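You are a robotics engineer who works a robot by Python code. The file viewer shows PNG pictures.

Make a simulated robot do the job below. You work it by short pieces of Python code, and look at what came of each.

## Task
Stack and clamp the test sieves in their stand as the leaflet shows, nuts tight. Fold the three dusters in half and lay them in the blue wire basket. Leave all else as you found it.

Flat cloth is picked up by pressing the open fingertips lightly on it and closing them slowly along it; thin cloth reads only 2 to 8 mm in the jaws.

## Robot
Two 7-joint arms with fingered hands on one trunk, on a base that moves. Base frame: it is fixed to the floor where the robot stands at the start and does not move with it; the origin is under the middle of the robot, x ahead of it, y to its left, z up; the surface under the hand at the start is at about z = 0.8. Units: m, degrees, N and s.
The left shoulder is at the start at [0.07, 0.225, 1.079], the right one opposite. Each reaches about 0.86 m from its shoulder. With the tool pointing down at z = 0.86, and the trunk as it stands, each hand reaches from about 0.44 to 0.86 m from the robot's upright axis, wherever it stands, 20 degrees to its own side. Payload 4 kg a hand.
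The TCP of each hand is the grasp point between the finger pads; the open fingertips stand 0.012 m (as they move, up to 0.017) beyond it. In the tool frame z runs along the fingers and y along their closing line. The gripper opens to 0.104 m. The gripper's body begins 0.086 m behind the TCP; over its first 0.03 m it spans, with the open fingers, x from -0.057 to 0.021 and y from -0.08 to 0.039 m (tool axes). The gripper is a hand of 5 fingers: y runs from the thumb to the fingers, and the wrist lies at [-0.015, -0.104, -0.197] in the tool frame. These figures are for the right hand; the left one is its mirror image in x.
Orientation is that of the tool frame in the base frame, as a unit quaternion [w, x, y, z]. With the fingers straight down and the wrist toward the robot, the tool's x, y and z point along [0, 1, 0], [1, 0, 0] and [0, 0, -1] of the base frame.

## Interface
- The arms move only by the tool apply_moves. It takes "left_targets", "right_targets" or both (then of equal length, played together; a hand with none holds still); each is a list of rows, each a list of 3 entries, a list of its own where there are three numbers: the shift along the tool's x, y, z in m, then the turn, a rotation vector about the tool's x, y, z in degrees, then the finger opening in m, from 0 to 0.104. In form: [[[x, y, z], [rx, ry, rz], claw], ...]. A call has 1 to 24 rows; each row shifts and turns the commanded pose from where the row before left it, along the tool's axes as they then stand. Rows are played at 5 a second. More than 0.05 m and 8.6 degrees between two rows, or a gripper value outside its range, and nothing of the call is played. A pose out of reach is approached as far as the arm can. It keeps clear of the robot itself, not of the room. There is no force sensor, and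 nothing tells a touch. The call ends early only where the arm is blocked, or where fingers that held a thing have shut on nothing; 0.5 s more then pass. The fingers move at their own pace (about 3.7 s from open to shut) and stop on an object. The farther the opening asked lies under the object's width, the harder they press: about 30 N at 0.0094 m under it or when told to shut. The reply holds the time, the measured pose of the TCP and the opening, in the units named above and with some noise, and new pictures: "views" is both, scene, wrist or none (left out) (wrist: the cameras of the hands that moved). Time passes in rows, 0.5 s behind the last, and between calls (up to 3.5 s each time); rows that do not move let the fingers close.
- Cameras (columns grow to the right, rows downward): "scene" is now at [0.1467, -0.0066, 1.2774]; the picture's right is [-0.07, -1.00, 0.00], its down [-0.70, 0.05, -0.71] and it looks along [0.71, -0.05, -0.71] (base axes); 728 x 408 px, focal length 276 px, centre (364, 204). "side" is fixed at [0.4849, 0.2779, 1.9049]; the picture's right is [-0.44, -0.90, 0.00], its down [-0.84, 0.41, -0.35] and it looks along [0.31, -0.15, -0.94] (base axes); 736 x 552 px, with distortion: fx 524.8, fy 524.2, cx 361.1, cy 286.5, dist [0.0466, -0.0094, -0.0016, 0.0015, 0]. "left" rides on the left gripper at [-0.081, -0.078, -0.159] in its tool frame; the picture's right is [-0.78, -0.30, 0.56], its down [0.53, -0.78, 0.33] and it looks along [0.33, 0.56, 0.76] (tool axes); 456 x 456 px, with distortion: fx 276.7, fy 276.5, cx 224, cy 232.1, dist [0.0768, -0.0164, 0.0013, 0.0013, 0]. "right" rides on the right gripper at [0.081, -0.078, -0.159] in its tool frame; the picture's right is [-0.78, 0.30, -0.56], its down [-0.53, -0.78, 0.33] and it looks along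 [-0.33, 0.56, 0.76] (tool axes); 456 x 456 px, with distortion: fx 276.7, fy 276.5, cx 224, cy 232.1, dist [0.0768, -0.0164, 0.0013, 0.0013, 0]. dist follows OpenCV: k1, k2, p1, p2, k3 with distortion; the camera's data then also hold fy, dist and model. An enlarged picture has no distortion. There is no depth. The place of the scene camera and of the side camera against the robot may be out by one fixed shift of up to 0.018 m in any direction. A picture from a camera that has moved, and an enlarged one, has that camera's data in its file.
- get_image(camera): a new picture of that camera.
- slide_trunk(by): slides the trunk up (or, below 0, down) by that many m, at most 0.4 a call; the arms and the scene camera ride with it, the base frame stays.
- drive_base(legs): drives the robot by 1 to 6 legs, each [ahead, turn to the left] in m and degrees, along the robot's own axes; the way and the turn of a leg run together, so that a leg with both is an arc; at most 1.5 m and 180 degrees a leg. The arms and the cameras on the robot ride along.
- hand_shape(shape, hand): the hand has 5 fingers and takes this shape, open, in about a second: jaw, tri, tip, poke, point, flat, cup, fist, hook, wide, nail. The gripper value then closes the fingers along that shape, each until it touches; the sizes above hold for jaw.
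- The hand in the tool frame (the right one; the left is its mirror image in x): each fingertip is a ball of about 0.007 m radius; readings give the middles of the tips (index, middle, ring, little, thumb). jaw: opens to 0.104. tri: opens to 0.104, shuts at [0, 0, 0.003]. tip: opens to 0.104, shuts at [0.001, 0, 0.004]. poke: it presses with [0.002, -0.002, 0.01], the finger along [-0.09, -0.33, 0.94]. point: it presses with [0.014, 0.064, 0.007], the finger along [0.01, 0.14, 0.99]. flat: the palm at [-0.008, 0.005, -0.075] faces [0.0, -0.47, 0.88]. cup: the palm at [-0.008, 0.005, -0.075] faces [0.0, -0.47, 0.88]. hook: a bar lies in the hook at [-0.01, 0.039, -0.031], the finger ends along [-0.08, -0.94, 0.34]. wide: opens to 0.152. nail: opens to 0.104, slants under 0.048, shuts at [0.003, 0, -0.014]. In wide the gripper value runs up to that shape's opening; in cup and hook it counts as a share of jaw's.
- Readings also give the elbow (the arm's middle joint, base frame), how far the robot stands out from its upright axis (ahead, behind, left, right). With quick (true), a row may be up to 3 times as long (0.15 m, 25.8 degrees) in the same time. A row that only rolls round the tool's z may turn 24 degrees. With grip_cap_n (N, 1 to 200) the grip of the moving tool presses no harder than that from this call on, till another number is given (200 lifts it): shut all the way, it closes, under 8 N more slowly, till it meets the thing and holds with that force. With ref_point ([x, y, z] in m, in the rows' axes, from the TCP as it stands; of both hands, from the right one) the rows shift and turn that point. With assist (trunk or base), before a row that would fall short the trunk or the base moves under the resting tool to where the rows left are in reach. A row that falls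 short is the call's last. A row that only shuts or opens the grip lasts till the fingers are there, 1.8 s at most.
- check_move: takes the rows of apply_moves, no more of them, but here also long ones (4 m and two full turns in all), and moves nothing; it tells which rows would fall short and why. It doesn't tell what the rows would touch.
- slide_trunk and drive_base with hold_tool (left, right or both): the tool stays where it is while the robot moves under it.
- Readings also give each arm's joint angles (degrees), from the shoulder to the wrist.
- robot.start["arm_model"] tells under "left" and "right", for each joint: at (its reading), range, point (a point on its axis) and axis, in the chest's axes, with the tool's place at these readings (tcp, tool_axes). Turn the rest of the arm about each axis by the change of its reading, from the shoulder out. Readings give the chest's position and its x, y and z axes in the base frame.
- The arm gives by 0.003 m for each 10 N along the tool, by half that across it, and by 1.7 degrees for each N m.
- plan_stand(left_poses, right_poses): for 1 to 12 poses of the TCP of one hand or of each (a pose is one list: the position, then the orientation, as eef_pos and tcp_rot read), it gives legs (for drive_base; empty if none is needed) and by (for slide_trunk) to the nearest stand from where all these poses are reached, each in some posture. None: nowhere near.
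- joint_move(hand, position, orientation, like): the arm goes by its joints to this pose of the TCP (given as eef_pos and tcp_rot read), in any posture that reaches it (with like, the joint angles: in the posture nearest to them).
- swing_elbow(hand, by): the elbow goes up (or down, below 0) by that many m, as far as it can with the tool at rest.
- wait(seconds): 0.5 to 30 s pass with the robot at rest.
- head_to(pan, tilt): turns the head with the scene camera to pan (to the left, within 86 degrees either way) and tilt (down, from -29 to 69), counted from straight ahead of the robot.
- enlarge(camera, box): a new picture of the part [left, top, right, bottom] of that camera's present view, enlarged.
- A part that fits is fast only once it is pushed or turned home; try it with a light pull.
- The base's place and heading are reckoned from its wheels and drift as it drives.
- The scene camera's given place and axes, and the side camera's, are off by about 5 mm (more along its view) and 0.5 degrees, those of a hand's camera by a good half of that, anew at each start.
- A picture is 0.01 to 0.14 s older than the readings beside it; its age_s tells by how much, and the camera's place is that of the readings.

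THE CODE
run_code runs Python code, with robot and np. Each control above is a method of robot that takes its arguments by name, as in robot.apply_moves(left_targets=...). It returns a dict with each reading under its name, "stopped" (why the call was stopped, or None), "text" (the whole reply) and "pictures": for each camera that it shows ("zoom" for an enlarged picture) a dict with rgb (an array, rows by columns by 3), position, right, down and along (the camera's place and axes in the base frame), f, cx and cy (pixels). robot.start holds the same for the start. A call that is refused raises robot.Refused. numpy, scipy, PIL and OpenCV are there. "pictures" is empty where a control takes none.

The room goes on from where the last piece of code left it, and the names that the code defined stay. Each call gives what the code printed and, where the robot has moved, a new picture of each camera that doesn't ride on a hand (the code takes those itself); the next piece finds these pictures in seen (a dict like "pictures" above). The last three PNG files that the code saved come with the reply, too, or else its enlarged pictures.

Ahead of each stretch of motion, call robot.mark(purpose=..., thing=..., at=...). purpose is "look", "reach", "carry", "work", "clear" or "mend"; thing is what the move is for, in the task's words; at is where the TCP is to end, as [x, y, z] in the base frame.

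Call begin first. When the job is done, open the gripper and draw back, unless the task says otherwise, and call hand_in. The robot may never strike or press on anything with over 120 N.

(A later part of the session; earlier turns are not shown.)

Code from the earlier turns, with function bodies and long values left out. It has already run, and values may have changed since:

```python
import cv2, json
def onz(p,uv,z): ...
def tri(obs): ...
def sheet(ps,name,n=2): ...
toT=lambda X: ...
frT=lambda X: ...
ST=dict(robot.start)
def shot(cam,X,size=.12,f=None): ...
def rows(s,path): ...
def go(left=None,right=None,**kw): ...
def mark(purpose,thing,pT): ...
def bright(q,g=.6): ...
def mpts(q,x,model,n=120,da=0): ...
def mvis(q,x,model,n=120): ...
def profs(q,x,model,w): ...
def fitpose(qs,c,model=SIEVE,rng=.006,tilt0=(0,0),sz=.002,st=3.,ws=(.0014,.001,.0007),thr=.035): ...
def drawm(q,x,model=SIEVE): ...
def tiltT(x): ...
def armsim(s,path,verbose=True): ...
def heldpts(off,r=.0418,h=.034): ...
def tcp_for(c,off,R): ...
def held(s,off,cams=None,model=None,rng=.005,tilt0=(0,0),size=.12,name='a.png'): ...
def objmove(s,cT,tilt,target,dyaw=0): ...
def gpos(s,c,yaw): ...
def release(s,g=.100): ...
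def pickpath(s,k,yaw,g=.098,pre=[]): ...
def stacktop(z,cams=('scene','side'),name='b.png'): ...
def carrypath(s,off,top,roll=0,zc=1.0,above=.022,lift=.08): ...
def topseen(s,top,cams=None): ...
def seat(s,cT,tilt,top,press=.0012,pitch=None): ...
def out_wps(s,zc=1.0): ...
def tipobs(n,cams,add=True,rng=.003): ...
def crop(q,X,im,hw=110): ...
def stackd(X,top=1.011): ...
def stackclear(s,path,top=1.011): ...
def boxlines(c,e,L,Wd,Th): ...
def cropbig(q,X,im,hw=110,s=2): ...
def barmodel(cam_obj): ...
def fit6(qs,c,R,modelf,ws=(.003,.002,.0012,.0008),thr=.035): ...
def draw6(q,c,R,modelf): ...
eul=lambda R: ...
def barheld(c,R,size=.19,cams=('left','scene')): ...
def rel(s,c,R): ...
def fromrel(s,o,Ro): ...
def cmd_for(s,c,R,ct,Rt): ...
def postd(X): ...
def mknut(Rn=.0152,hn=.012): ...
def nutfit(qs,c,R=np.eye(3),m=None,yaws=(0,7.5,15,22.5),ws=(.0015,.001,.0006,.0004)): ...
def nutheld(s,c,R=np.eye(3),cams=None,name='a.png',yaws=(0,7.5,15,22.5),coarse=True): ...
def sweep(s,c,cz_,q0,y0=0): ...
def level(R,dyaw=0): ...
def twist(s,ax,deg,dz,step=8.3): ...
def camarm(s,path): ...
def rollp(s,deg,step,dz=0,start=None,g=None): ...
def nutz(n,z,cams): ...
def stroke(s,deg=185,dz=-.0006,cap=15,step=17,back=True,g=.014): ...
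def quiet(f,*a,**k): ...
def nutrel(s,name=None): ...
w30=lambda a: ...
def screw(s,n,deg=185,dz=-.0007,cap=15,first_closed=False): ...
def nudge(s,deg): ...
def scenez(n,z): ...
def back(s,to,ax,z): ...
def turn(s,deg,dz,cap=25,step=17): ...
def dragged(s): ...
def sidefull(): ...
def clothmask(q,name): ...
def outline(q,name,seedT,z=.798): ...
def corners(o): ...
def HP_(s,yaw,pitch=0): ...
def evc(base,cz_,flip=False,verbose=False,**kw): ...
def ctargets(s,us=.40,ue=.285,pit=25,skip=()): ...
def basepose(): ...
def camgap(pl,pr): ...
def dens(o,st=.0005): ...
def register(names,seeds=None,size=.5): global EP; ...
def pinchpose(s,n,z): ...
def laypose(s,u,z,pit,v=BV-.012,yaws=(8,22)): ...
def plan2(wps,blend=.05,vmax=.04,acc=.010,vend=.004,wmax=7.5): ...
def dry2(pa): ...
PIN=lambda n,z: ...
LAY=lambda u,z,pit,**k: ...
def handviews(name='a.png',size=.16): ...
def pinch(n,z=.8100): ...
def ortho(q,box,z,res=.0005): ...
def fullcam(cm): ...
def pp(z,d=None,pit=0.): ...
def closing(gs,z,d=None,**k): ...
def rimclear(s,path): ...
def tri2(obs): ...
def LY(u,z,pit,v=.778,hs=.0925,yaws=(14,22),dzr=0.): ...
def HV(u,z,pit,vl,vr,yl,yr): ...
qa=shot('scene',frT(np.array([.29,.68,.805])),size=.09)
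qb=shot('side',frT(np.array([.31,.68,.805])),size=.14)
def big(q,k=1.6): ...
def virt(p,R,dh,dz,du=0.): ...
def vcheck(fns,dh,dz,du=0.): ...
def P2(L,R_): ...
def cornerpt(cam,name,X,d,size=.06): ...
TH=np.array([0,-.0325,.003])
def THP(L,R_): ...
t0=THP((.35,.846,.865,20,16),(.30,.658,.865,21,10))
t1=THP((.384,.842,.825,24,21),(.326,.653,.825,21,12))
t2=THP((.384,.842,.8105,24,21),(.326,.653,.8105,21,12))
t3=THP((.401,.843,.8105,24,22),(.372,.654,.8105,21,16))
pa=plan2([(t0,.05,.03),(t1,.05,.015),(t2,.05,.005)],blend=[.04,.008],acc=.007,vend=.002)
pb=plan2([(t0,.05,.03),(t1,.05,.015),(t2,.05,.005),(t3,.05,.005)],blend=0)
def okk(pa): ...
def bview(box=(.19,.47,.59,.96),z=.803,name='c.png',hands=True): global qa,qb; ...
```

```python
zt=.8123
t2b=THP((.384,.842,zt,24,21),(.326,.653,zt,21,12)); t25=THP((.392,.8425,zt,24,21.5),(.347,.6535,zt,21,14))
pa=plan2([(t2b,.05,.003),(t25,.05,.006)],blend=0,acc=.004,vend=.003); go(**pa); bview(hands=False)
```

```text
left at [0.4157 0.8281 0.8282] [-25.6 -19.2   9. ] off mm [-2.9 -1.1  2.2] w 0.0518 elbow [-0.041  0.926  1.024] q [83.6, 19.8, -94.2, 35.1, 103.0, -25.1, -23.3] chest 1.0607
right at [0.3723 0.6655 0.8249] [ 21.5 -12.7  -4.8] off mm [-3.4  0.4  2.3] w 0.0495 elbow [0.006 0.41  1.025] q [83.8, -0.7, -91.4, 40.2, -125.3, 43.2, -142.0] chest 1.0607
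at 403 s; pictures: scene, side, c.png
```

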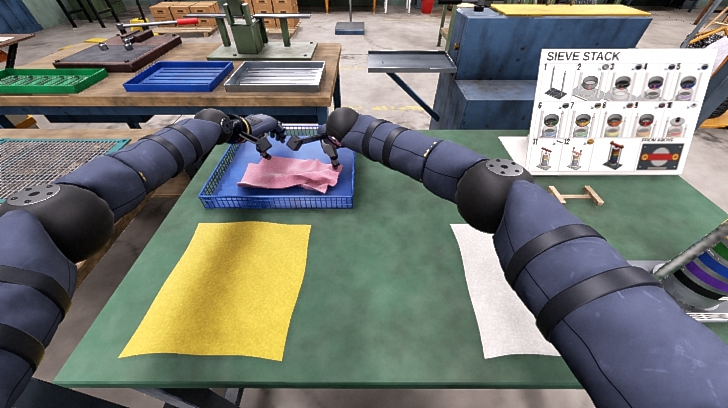

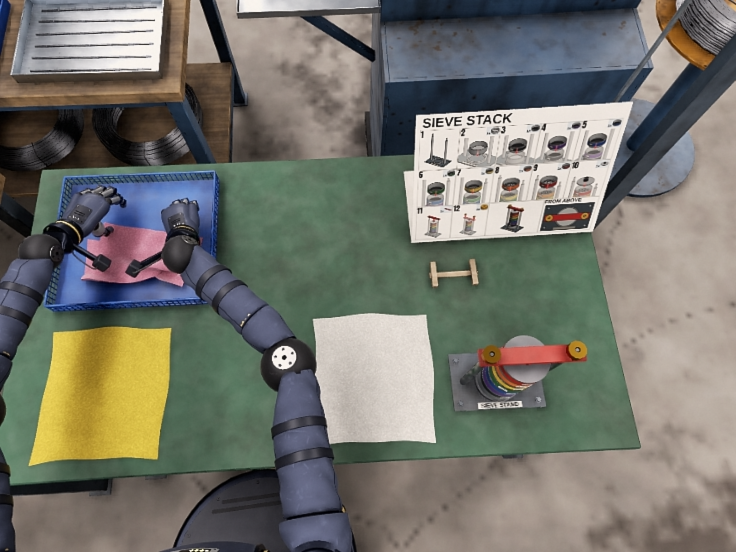

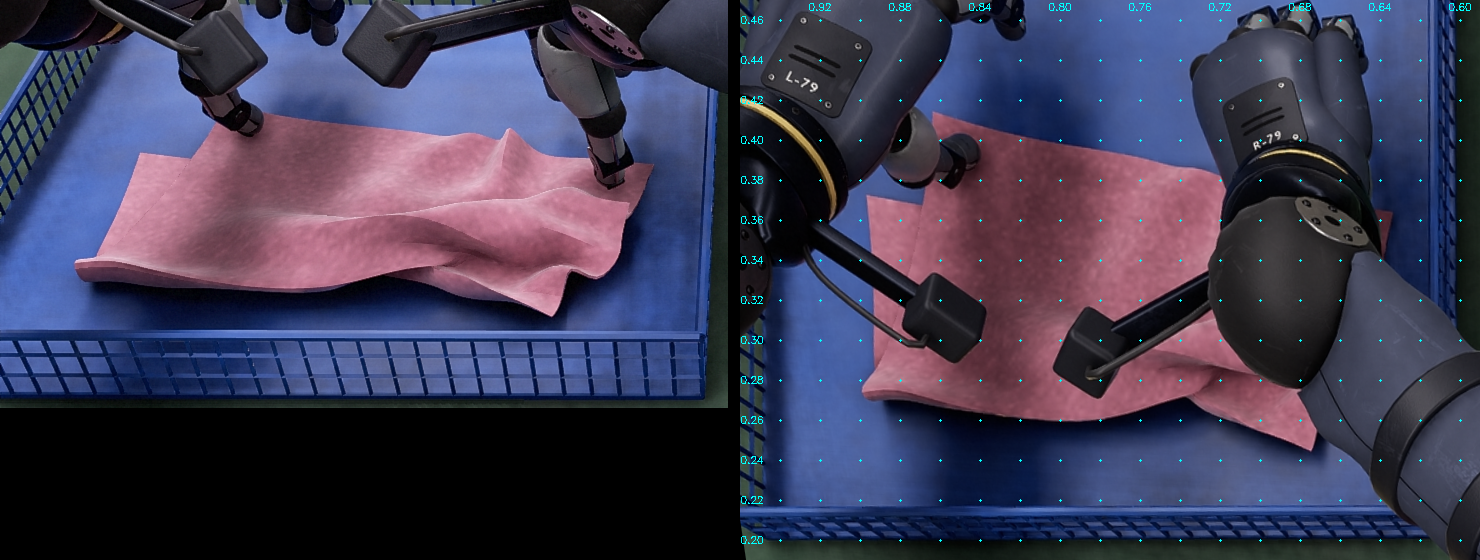

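```python
t3=THP((.398,.843,zt+.0003,24,22),(.375,.654,zt+.0003,21,17))
t4=THP((.396,.843,.828,23,19),(.372,.654,.828,21,14))
p0=P2((.377,.846,.835,20,3),(.352,.662,.835,19,3))
pa=plan2([(t3,.05,.007),(t4,.05,.008),(p0,.05,.012)],blend=[0.002,.008],acc=.005,vend=.003)
if okk(pa): go(**pa); bview()
```

```text
15 rows, gap 0.018 ok
left at [0.3763 0.8458 0.8339] [-20.2  -2.7   1. ] off mm [-0.7 -0.2 -1.1] w 0.0499 elbow [-0.036  0.914  1.048] q [88.0, 17.7, -94.5, 28.9, 103.7, -47.2, -17.6] chest 1.0607
right at [0.3506 0.6624 0.8337] [18.9 -2.6 -0.8] off mm [-1.4  0.4 -1.3] w 0.0481 elbow [0.006 0.417 1.037] q [85.7, -2.2, -87.2, 36.7, -114.6, 53.1, -149.5] chest 1.0607
at 406 s; pictures: scene, side, c.png, b.png
```

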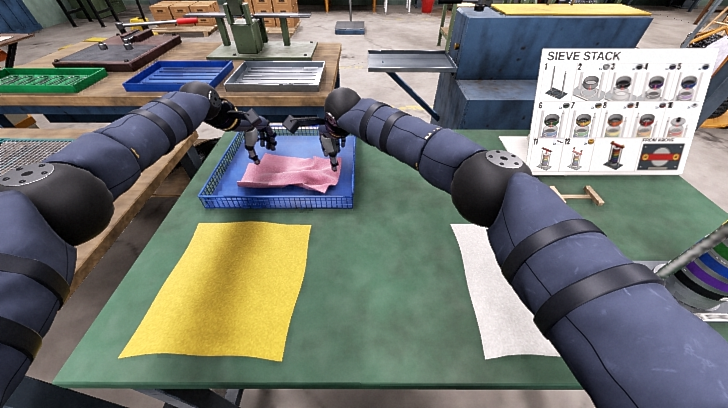

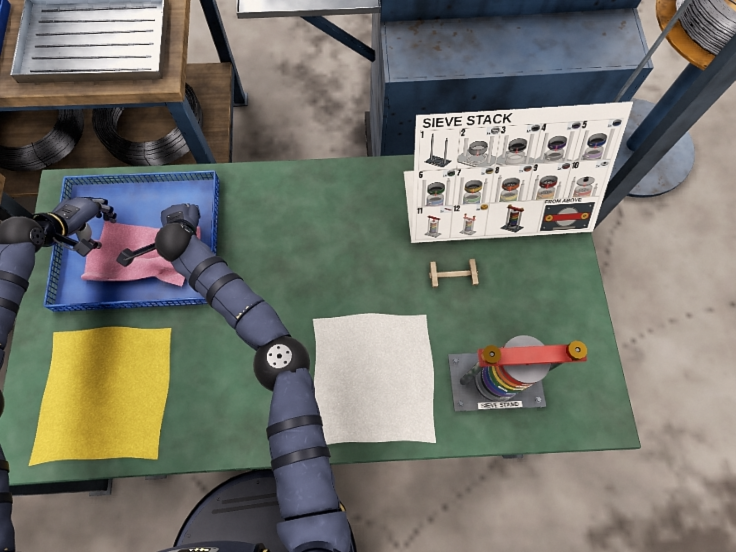

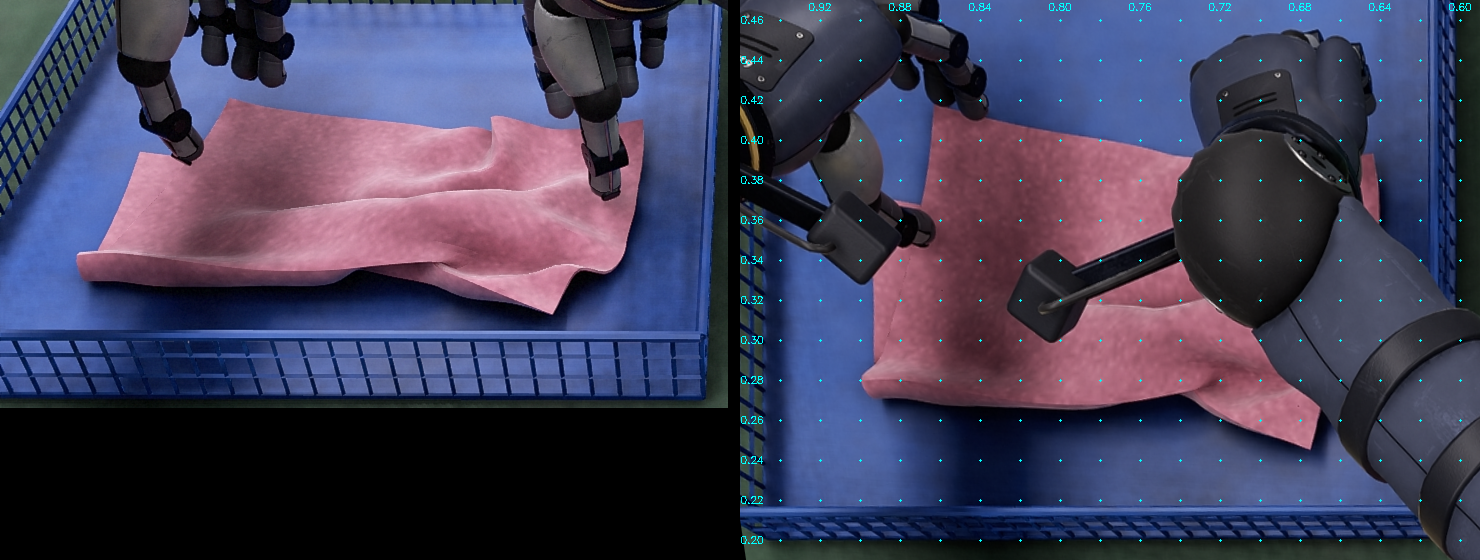

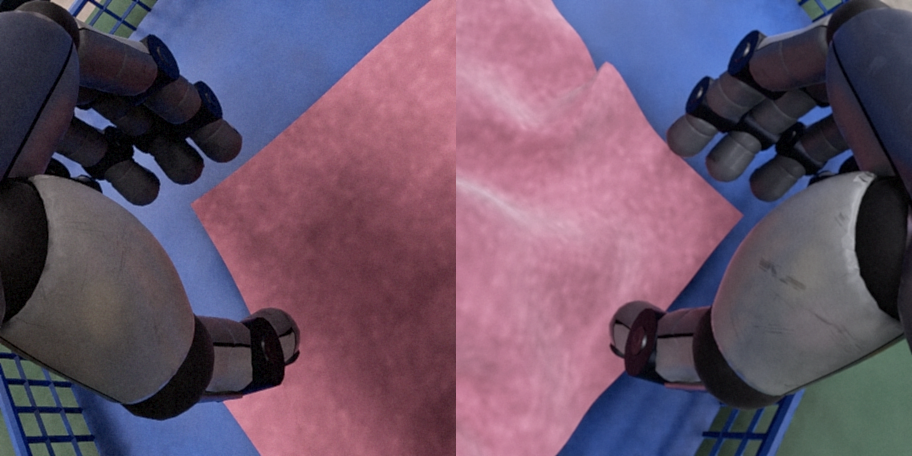

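```python
def tipsT(s,p,R,g):
    sg=1 if s=='right' else -1; hh=g/2+.007
    return np.array([[sg*.006,hh,.004],[-sg*.011,hh,.004],[-sg*.028,hh,0],[0,-hh,.003]])@R.T+p
def spots(fn,g,z,name='a.png',half=.07):
    ims=[]
    for s in('left','right'):
        p,R=fn(s); q=shot(s,frT(np.array([p[0],p[1],z])),size=.2); o=ortho(q,(p[0]-half,p[0]+half,p[1]-half,p[1]+half),z,res=.00025)
        for t in tipsT(s,p,R,g): cv2.circle(o['rgb'],o['px'](t[0],t[1]),28,(0,255,0),1)
        ims.append(o)
    sheet(ims,name,2)
pn=P2((.375,.841,.8125,14,0),(.353,.667,.8125,16,0)); spots(pn,.05,.804)
print(camgap([(*pn('left'),0)],[(*pn('right'),0)]))
```

```text
0.0036095912878819844
at 406 s; pictures: a.png
```

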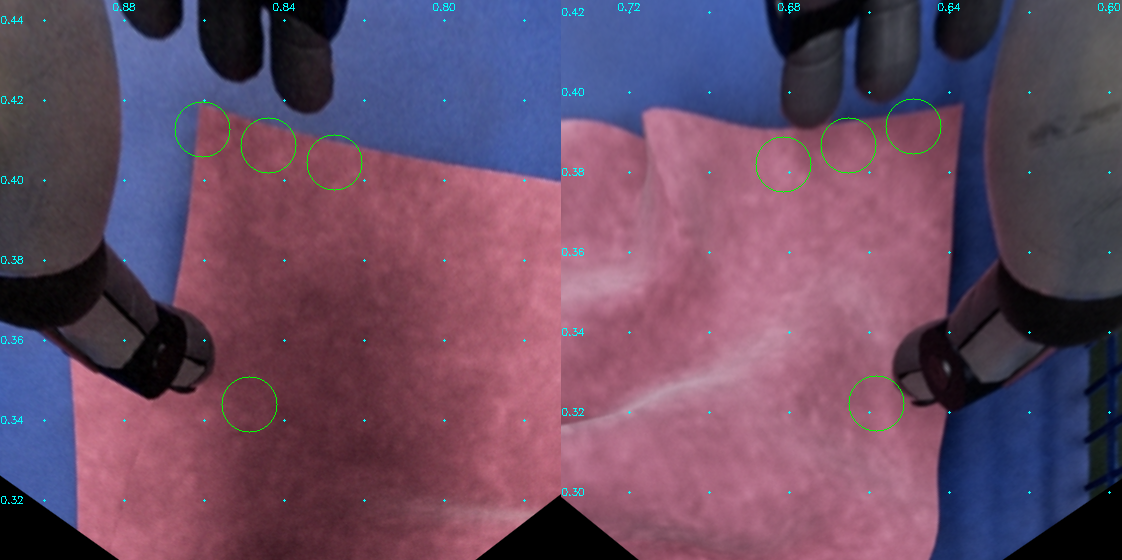

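```python
PL=(.373,.843); PR=(.351,.663)
def PN(z,pit=0.): return P2((*PL,z,19,pit),(*PR,z,19,pit))
pa=plan2([(PN(.824),.05,.008),(PN(.8138),.05,.004)],blend=.004,acc=.005,vend=.002)
if okk(pa):
    mark('reach','pink duster',[*PL,.8138]); go(**pa); print(ST['left_fingertips'],ST['right_fingertips']); handviews('b.png',.12)
```

```text
6 rows, gap 0.023 ok
left at [0.372  0.8421 0.8162] [-19.   -0.    0.1] off mm [-1.  -0.9  2.4] w 0.0502 elbow [-0.031  0.896  1.039] q [86.3, 14.3, -93.6, 22.9, 104.1, -49.3, -19.1] chest 1.0608
right at [0.3499 0.6634 0.8166] [18.9 -0.2  0.1] off mm [-1.1  0.4  2.8] w 0.0499 elbow [0.001 0.438 1.03 ] q [84.3, -5.8, -85.8, 28.7, -111.5, 52.7, -155.3] chest 1.0608
[[-0.0065, 0.0321, 0.0037], [0.0111, 0.0328, 0.0042], [0.0282, 0.0311, -0.0004], [0.0435, 0.034, -0.0122], [0.0006, -0.0329, 0.0032]] [[0.0054, 0.0319, 0.0038], [-0.0116, 0.0317, 0.0039], [-0.0272, 0.0328, 0.0003], [-0.042, 0.0339, -0.0121], [-0.0004, -0.0314, 0.0032]]
at 408 s; pictures: scene, side, b.png
```

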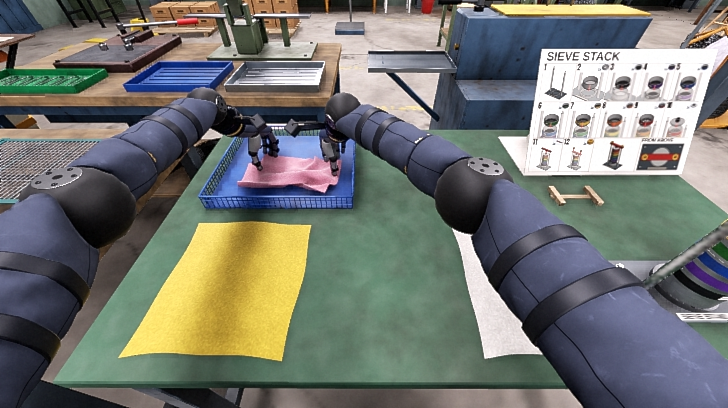

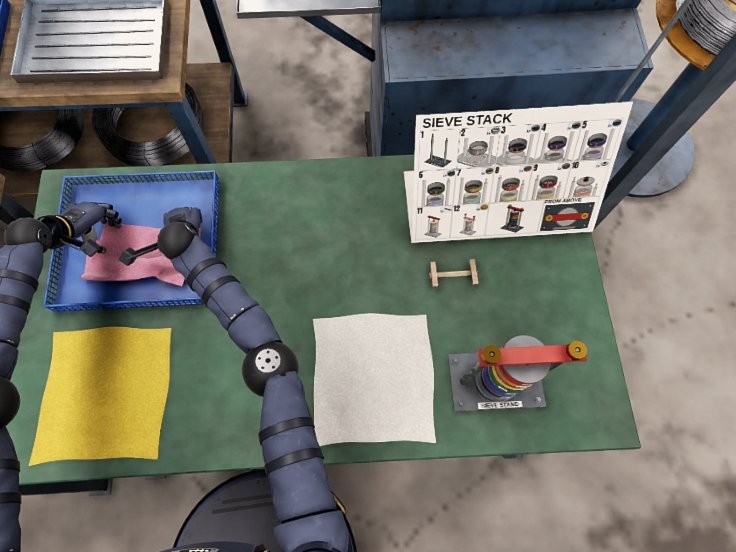

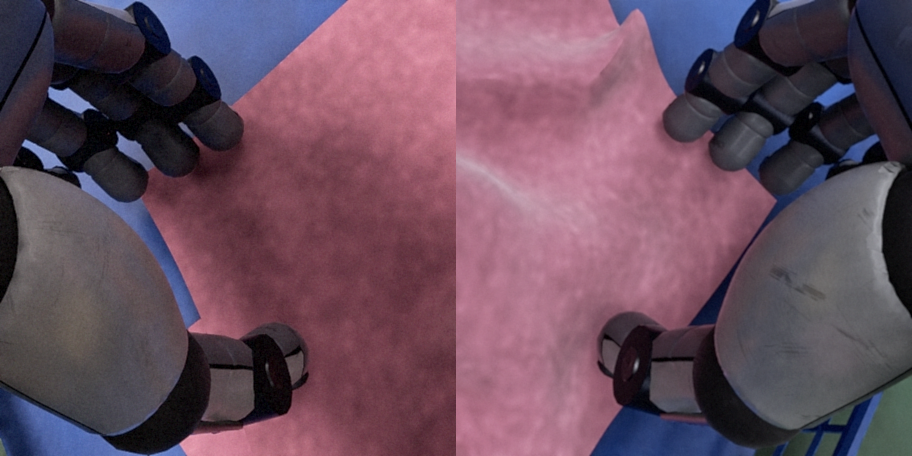

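```python
def shut2(fn,gs,**k):
    go(**{s:[(*fn(s),float(g)) for g in gs] for s in('left','right')},**k); print(ST['left_fingertips'],ST['right_fingertips'])
shut2(PN(.8142),[.045,.04,.035,.03,.025,.02],grip_cap_n=10); handviews('b.png',.10)
```

```text
left at [0.3731 0.8417 0.8146] [-19.2  -0.1  -0. ] off mm [ 0.1 -1.3  0.4] w 0.0211 elbow [-0.03   0.894  1.038] q [86.2, 13.9, -93.3, 22.0, 104.3, -49.5, -19.8] chest 1.0607
right at [0.3509 0.6635 0.8159] [19.1 -0.3  0. ] off mm [-0.1  0.5  1.7] w 0.0223 elbow [0.001 0.438 1.03 ] q [84.3, -5.8, -85.8, 28.7, -111.6, 52.5, -155.3] chest 1.0607
[[-0.0066, 0.0115, 0.0023], [0.0111, 0.017, 0.003], [0.0279, 0.013, 0.0001], [0.0434, 0.0152, -0.0121], [-0.001, -0.0051, -0.0012]] [[0.0063, 0.0131, 0.0023], [-0.0105, 0.0207, 0.0024], [-0.0273, 0.0154, -0.0008], [-0.0429, 0.017, -0.0121], [0.0006, -0.0065, 0.0004]]
at 411 s; pictures: scene, side, b.png
```

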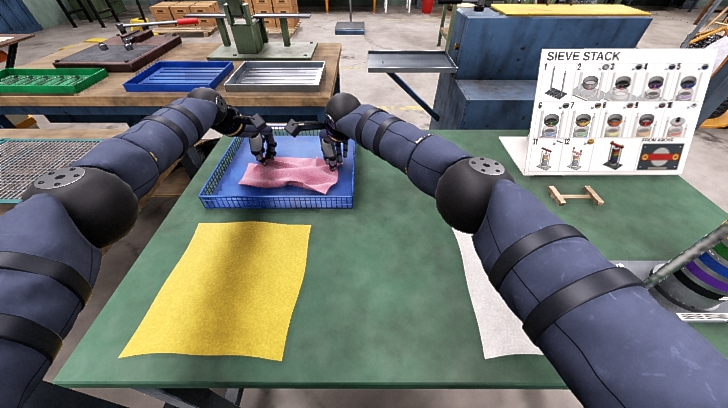

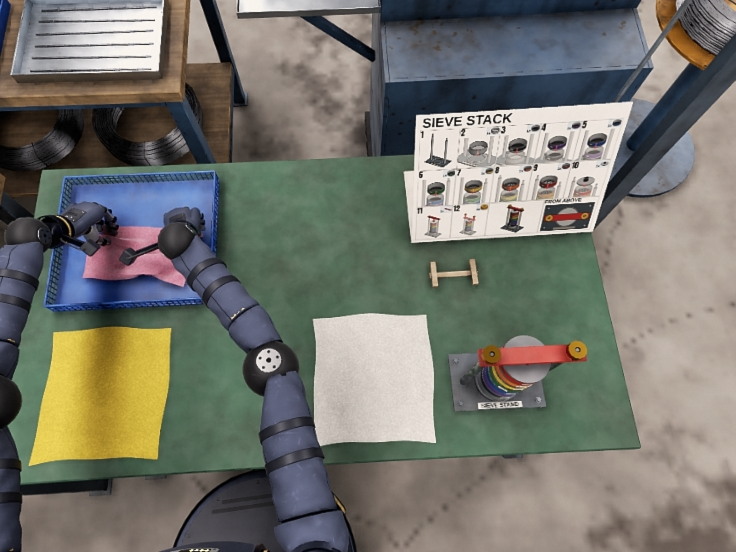

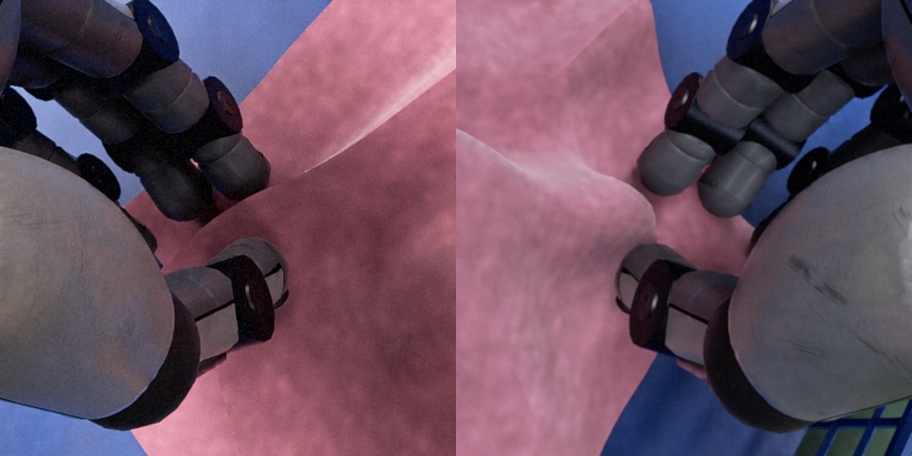

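```python
shut2(PN(.8128),[.016,.012,.008,.004,.004]); handviews('b.png',.10); bview(hands=False)
```

```text
left at [0.3721 0.8417 0.8153] [-19.   -0.2  -0.1] off mm [-0.9 -1.3  2.5] w 0.0074 elbow [-0.031  0.896  1.038] q [86.2, 14.2, -93.3, 22.8, 104.2, -49.3, -19.2] chest 1.0607
right at [0.3505 0.6625 0.8159] [18.9 -0.2 -0.1] off mm [-0.5 -0.5  3.1] w 0.0124 elbow [0.002 0.437 1.029] q [84.2, -5.7, -85.9, 28.8, -111.7, 52.6, -155.2] chest 1.0607
[[-0.0056, 0.0088, 0.0038], [0.0105, 0.0098, 0.0027], [0.028, 0.0075, 0.0003], [0.0435, 0.0095, -0.0119], [-0.0008, -0.0051, 0.0014]] [[0.0065, 0.0101, 0.003], [-0.0116, 0.0158, 0.0028], [-0.0276, 0.0097, 0.0009], [-0.043, 0.0111, -0.0125], [0.0017, -0.006, 0.0013]]
at 413 s; pictures: scene, side, b.png, c.png
```

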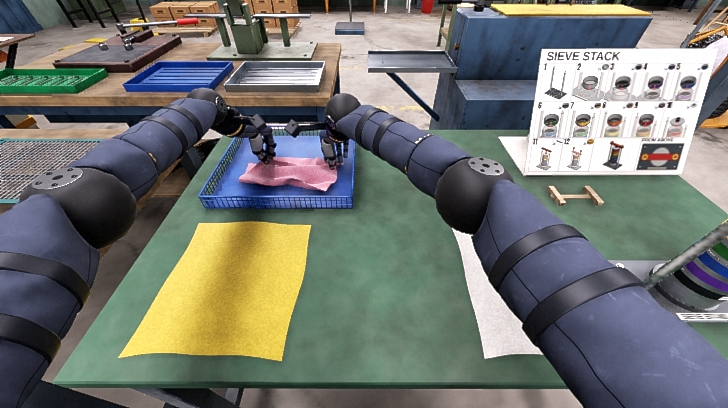

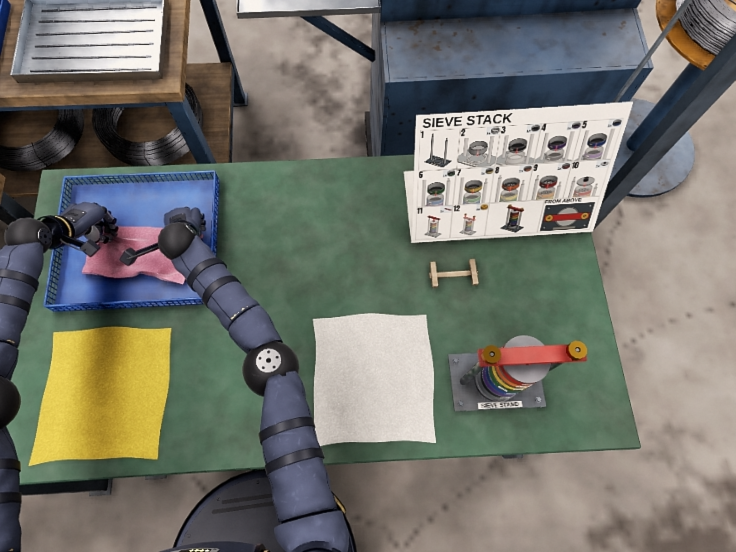

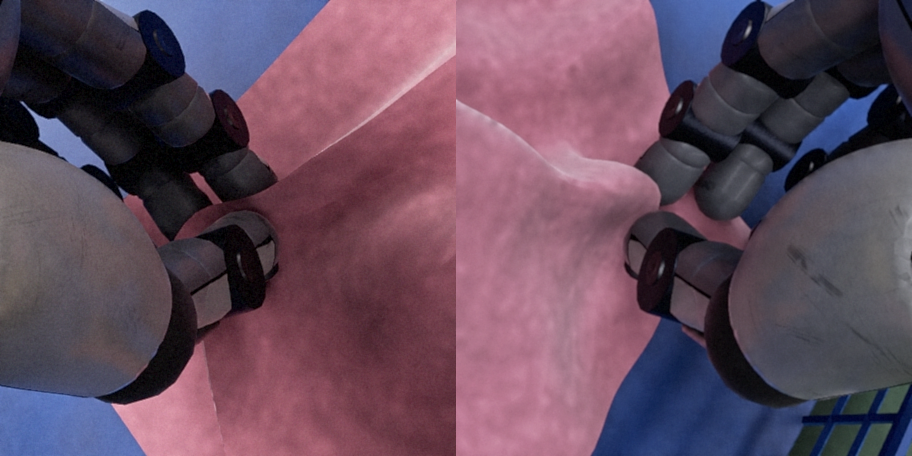

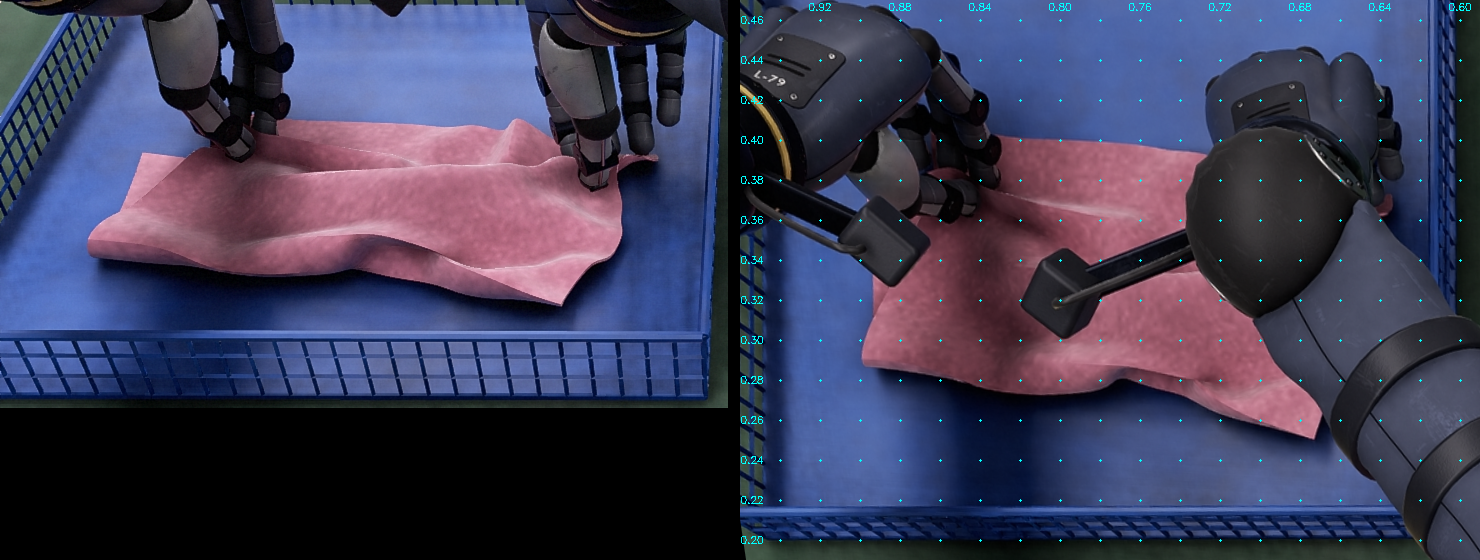

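```python
mark('work','pink duster',[.33,.85,.87])
f1=P2((.371,.843,.83,19,0),(.35,.663,.83,19,0)); f2=P2((.335,.85,.872,19,3),(.322,.668,.872,19,3))
pa=plan2([(f1,.004,.006),(f2,.004,.012)],blend=.008,acc=.004,vend=.003)
if okk(pa): go(**pa); print(ST['left_fingertips'],ST['right_fingertips']); bview()
```

```text
9 rows, gap 0.022 ok
left at [0.3344 0.8492 0.8709] [-19.   -2.6   0.8] off mm [-0.6 -0.8 -1.1] w 0.0005 elbow [-0.067  0.98   1.089] q [96.7, 30.2, -104.2, 54.5, 100.2, -45.1, 0.2] chest 1.0588
right at [0.3208 0.6676 0.8712] [18.8 -2.8 -0.8] off mm [-1.2 -0.4 -0.8] w 0.0079 elbow [0.011 0.387 1.058] q [89.7, 3.3, -88.2, 51.7, -116.4, 59.2, -140.0] chest 1.0588
[[-0.006, 0.0069, 0.0042], [0.0107, 0.0089, 0.0036], [0.0277, 0.0029, 0.0001], [0.0418, 0.0039, -0.0116], [-0.0003, -0.008, 0.0026]] [[0.0061, 0.0094, 0.0038], [-0.0104, 0.0111, 0.0033], [-0.028, 0.0064, 0.0], [-0.0425, 0.0084, -0.0113], [0.0002, -0.0034, 0.0009]]
at 416 s; pictures: scene, side, c.png, b.png
```

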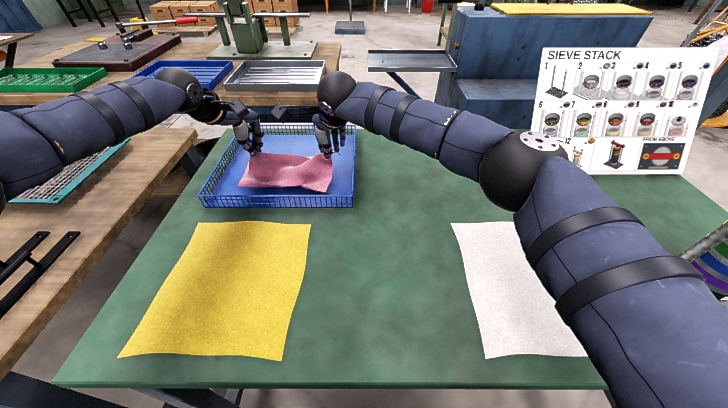

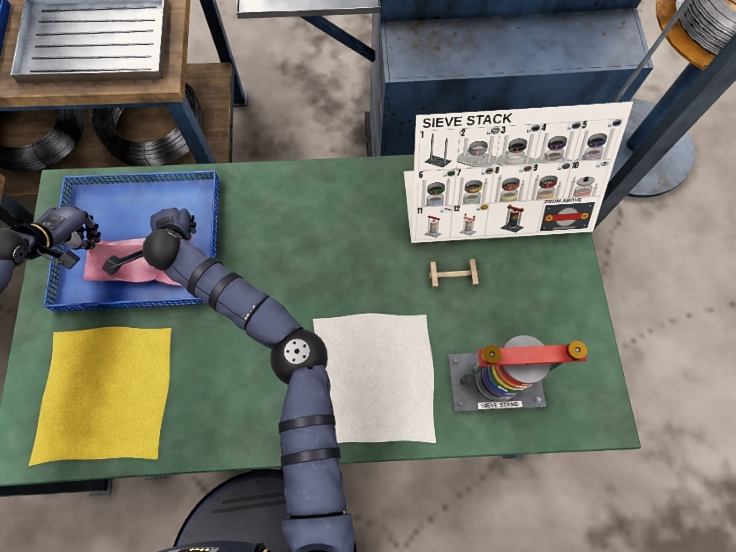

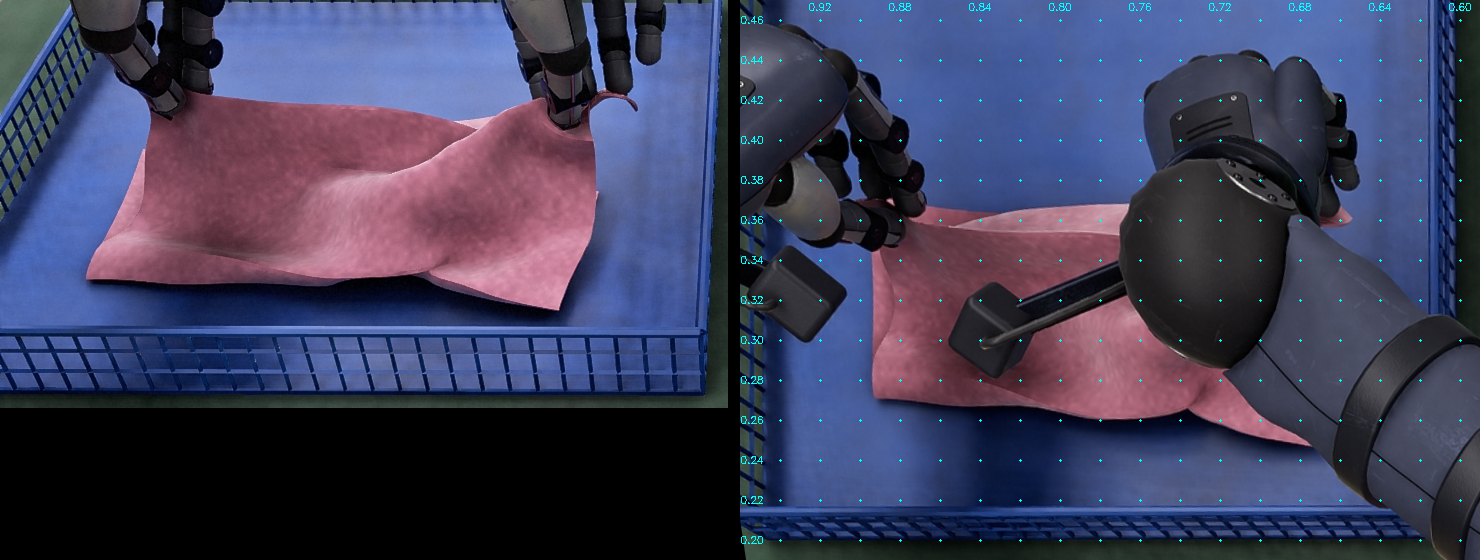

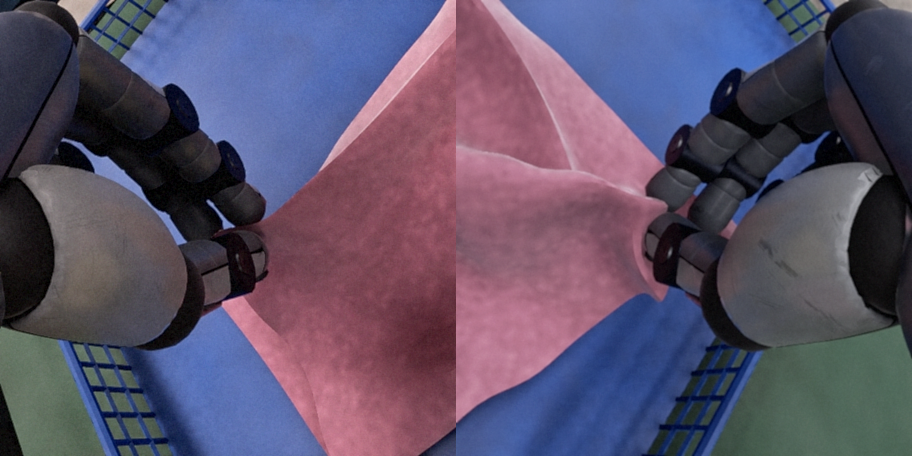

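```python
f3=P2((.285,.866,.915,17,8),(.272,.679,.915,19,8)); f4=P2((.255,.876,.94,15,10),(.24,.686,.94,19,10))
pa=plan2([(f3,.004,.014),(f4,.004,.012)],blend=.02,acc=.004,vend=.003)
if okk(pa): go(**pa); bview()
```

```text
11 rows, gap 0.023 ok
left at [0.254  0.8753 0.9391] [-15.5  -9.3   2.6] off mm [-1.  -0.7 -0.9] w 0.0005 elbow [-0.149  1.064  1.132] q [109.9, 49.3, -109.6, 87.6, 82.9, -43.4, 24.8] chest 1.0603
right at [0.2385 0.6853 0.9392] [19.2 -9.3 -3.1] off mm [-1.5 -0.7 -0.8] w 0.0077 elbow [0.01  0.344 1.094] q [95.7, 10.6, -87.8, 80.7, -125.8, 70.9, -120.0] chest 1.0603
at 419 s; pictures: scene, side, c.png, b.png
```

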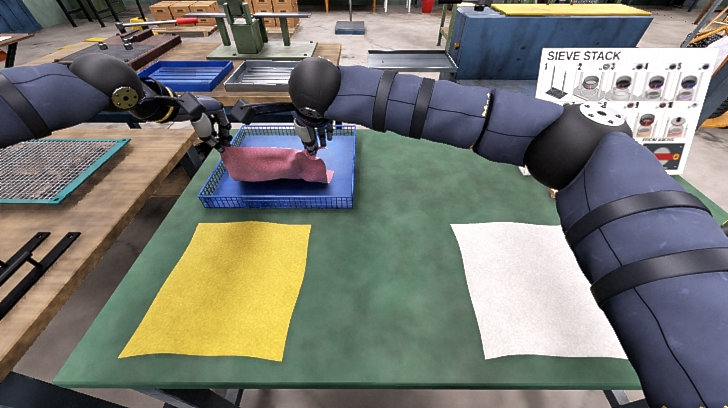

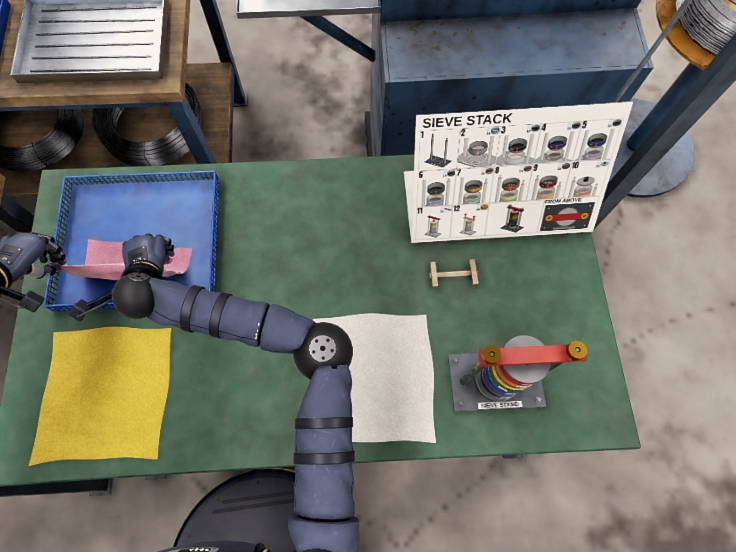

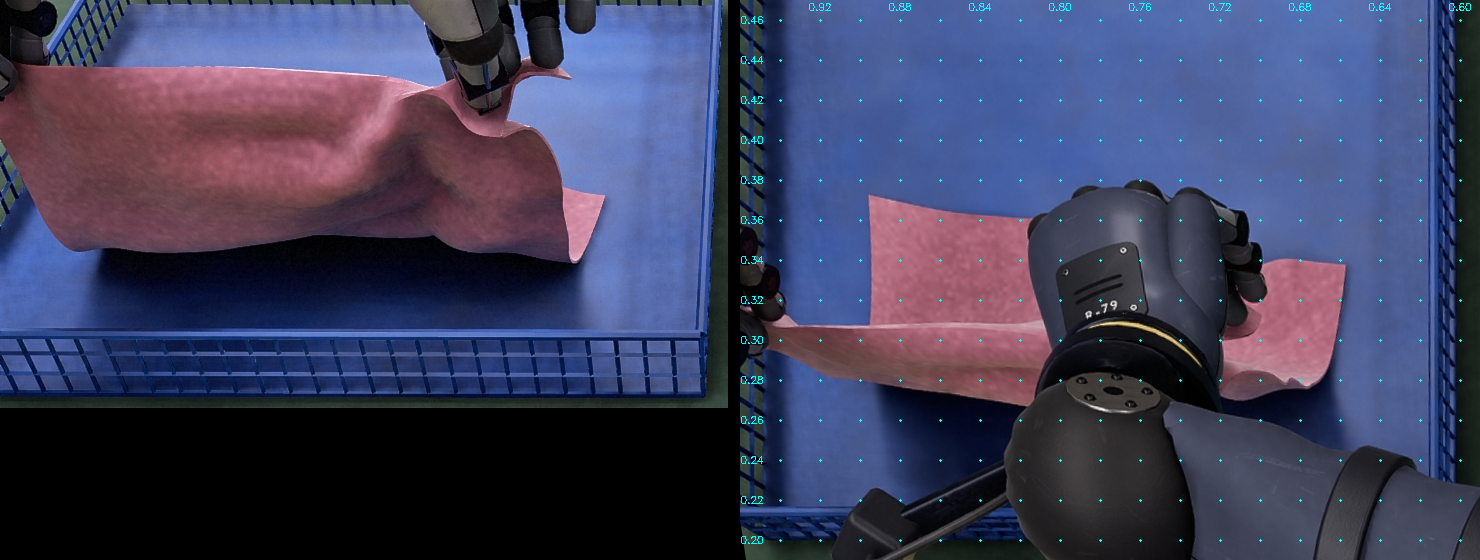

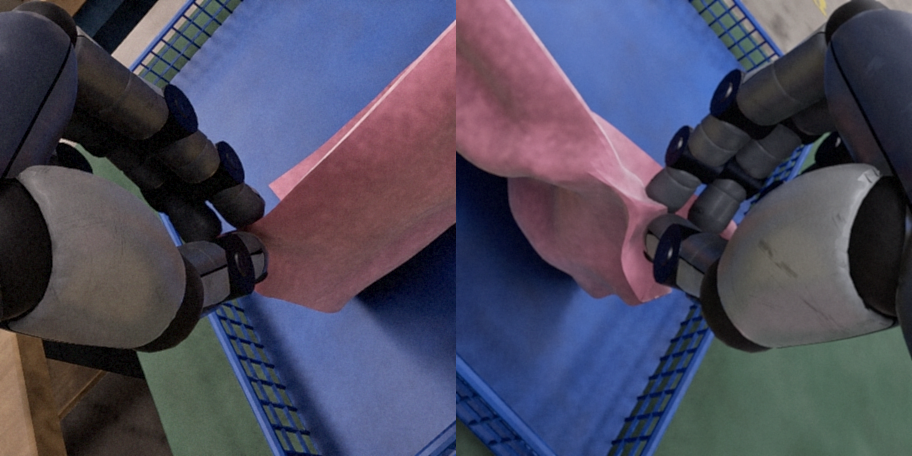

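```python
g1=P2((.243,.886,.897,17,8),(.216,.697,.882,18,8)); g2=P2((.303,.882,.868,19,8),(.26,.694,.858,18,8)); g3=P2((.333,.879,.832,20,6),(.286,.692,.832,18,6))
pa=plan2([(g1,.004,.012),(g2,.004,.011),(g3,.004,.008)],blend=[.012,.02],acc=.004,vend=.003)
print([rimclear(s,pa[s]) for s in pa])
if okk(pa): mark('work','pink duster',[.333,.879,.832]); go(**pa); bview()
```

```text
[(np.float64(0.026), 8), (np.float64(0.0), 12)]
18 rows, gap 0.025 ok
left at [0.332  0.8781 0.8309] [-20.3  -5.5   1.9] off mm [-1.  -0.9 -1.1] w 0.0007 elbow [-0.078  1.     1.068] q [92.9, 34.3, -105.2, 56.7, 100.5, -37.5, -4.1] chest 1.0593
right at [0.2848 0.6923 0.8308] [18.3 -5.9 -1.9] off mm [-1.2  0.3 -1.2] w 0.0077 elbow [0.011 0.379 1.038] q [86.5, 4.6, -92.3, 63.5, -127.4, 59.1, -124.7] chest 1.0593
at 423 s; pictures: scene, side, c.png, b.png
```

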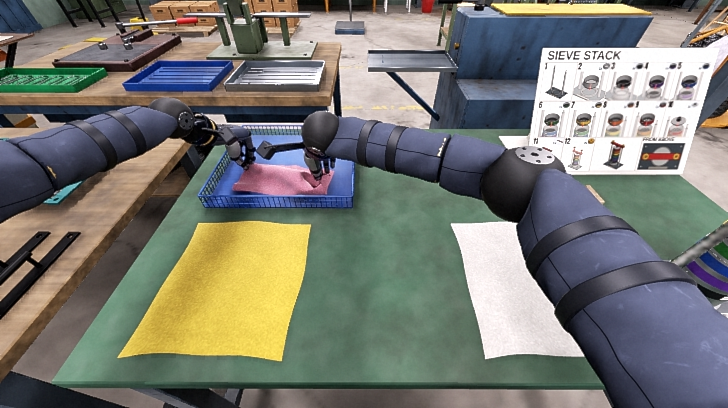

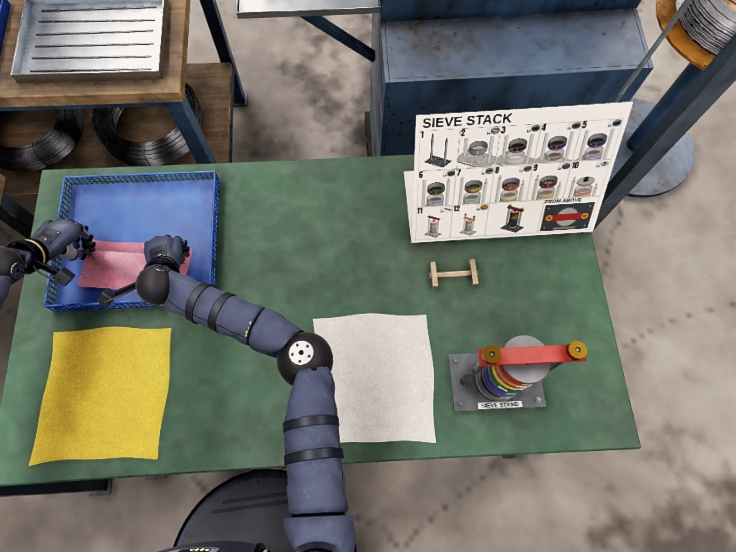

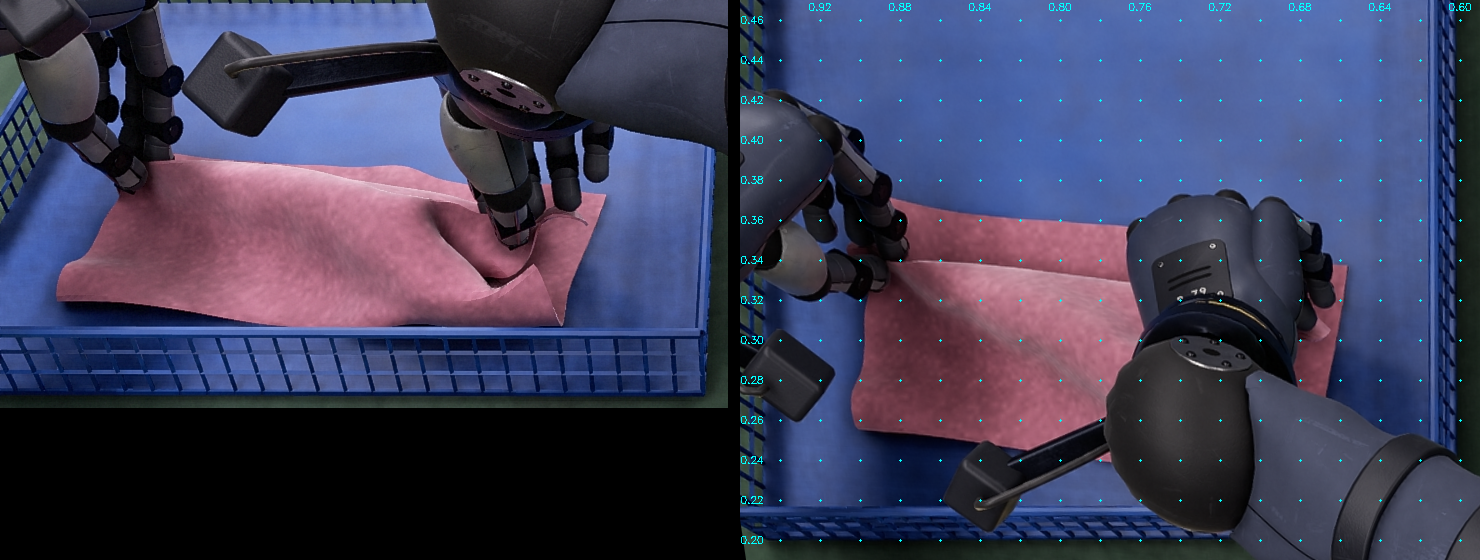

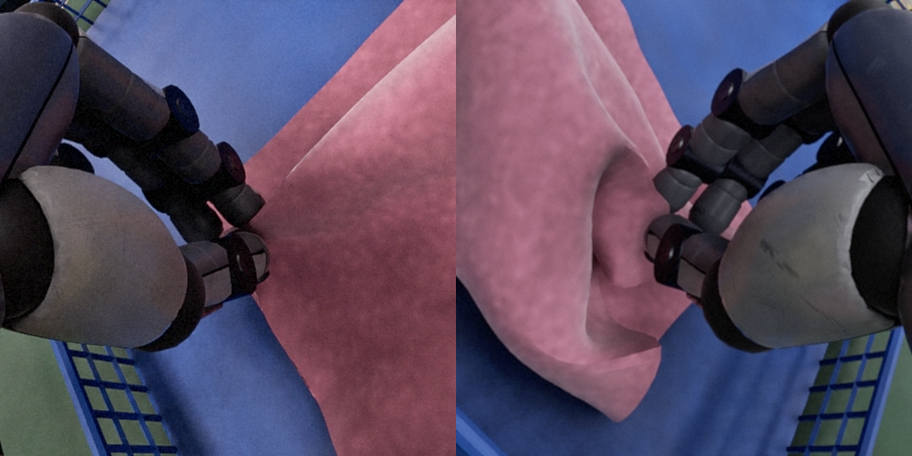

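```python
h1=P2((.352,.874,.866,20,8),(.322,.687,.866,18,8)); h2=P2((.373,.871,.853,20,8),(.344,.684,.853,18,8)); h3=P2((.356,.873,.833,20,6),(.329,.686,.833,18,6)); h4=P2((.337,.876,.823,20,4),(.312,.688,.823,18,4))
pa=plan2([(h1,.004,.01),(h2,.004,.008),(h3,.004,.007),(h4,.004,.007)],blend=[.012,.008,.01],acc=.004,vend=.003)
if okk(pa): go(**pa); bview()
```

```text
15 rows, gap 0.031 ok
left at [0.3354 0.8759 0.8216] [-20.3  -3.5   1.5] off mm [-1.6 -0.1 -1.4] w 0.0007 elbow [-0.071  0.988  1.063] q [91.7, 31.8, -104.6, 52.3, 102.5, -39.6, -6.7] chest 1.0592
right at [0.3108 0.6877 0.8223] [18.  -3.8 -1.3] off mm [-1.2 -0.3 -0.7] w 0.0065 elbow [0.009 0.4   1.031] q [85.0, 1.0, -90.0, 52.0, -123.2, 56.6, -133.6] chest 1.0592
at 426 s; pictures: scene, side, c.png, b.png
```

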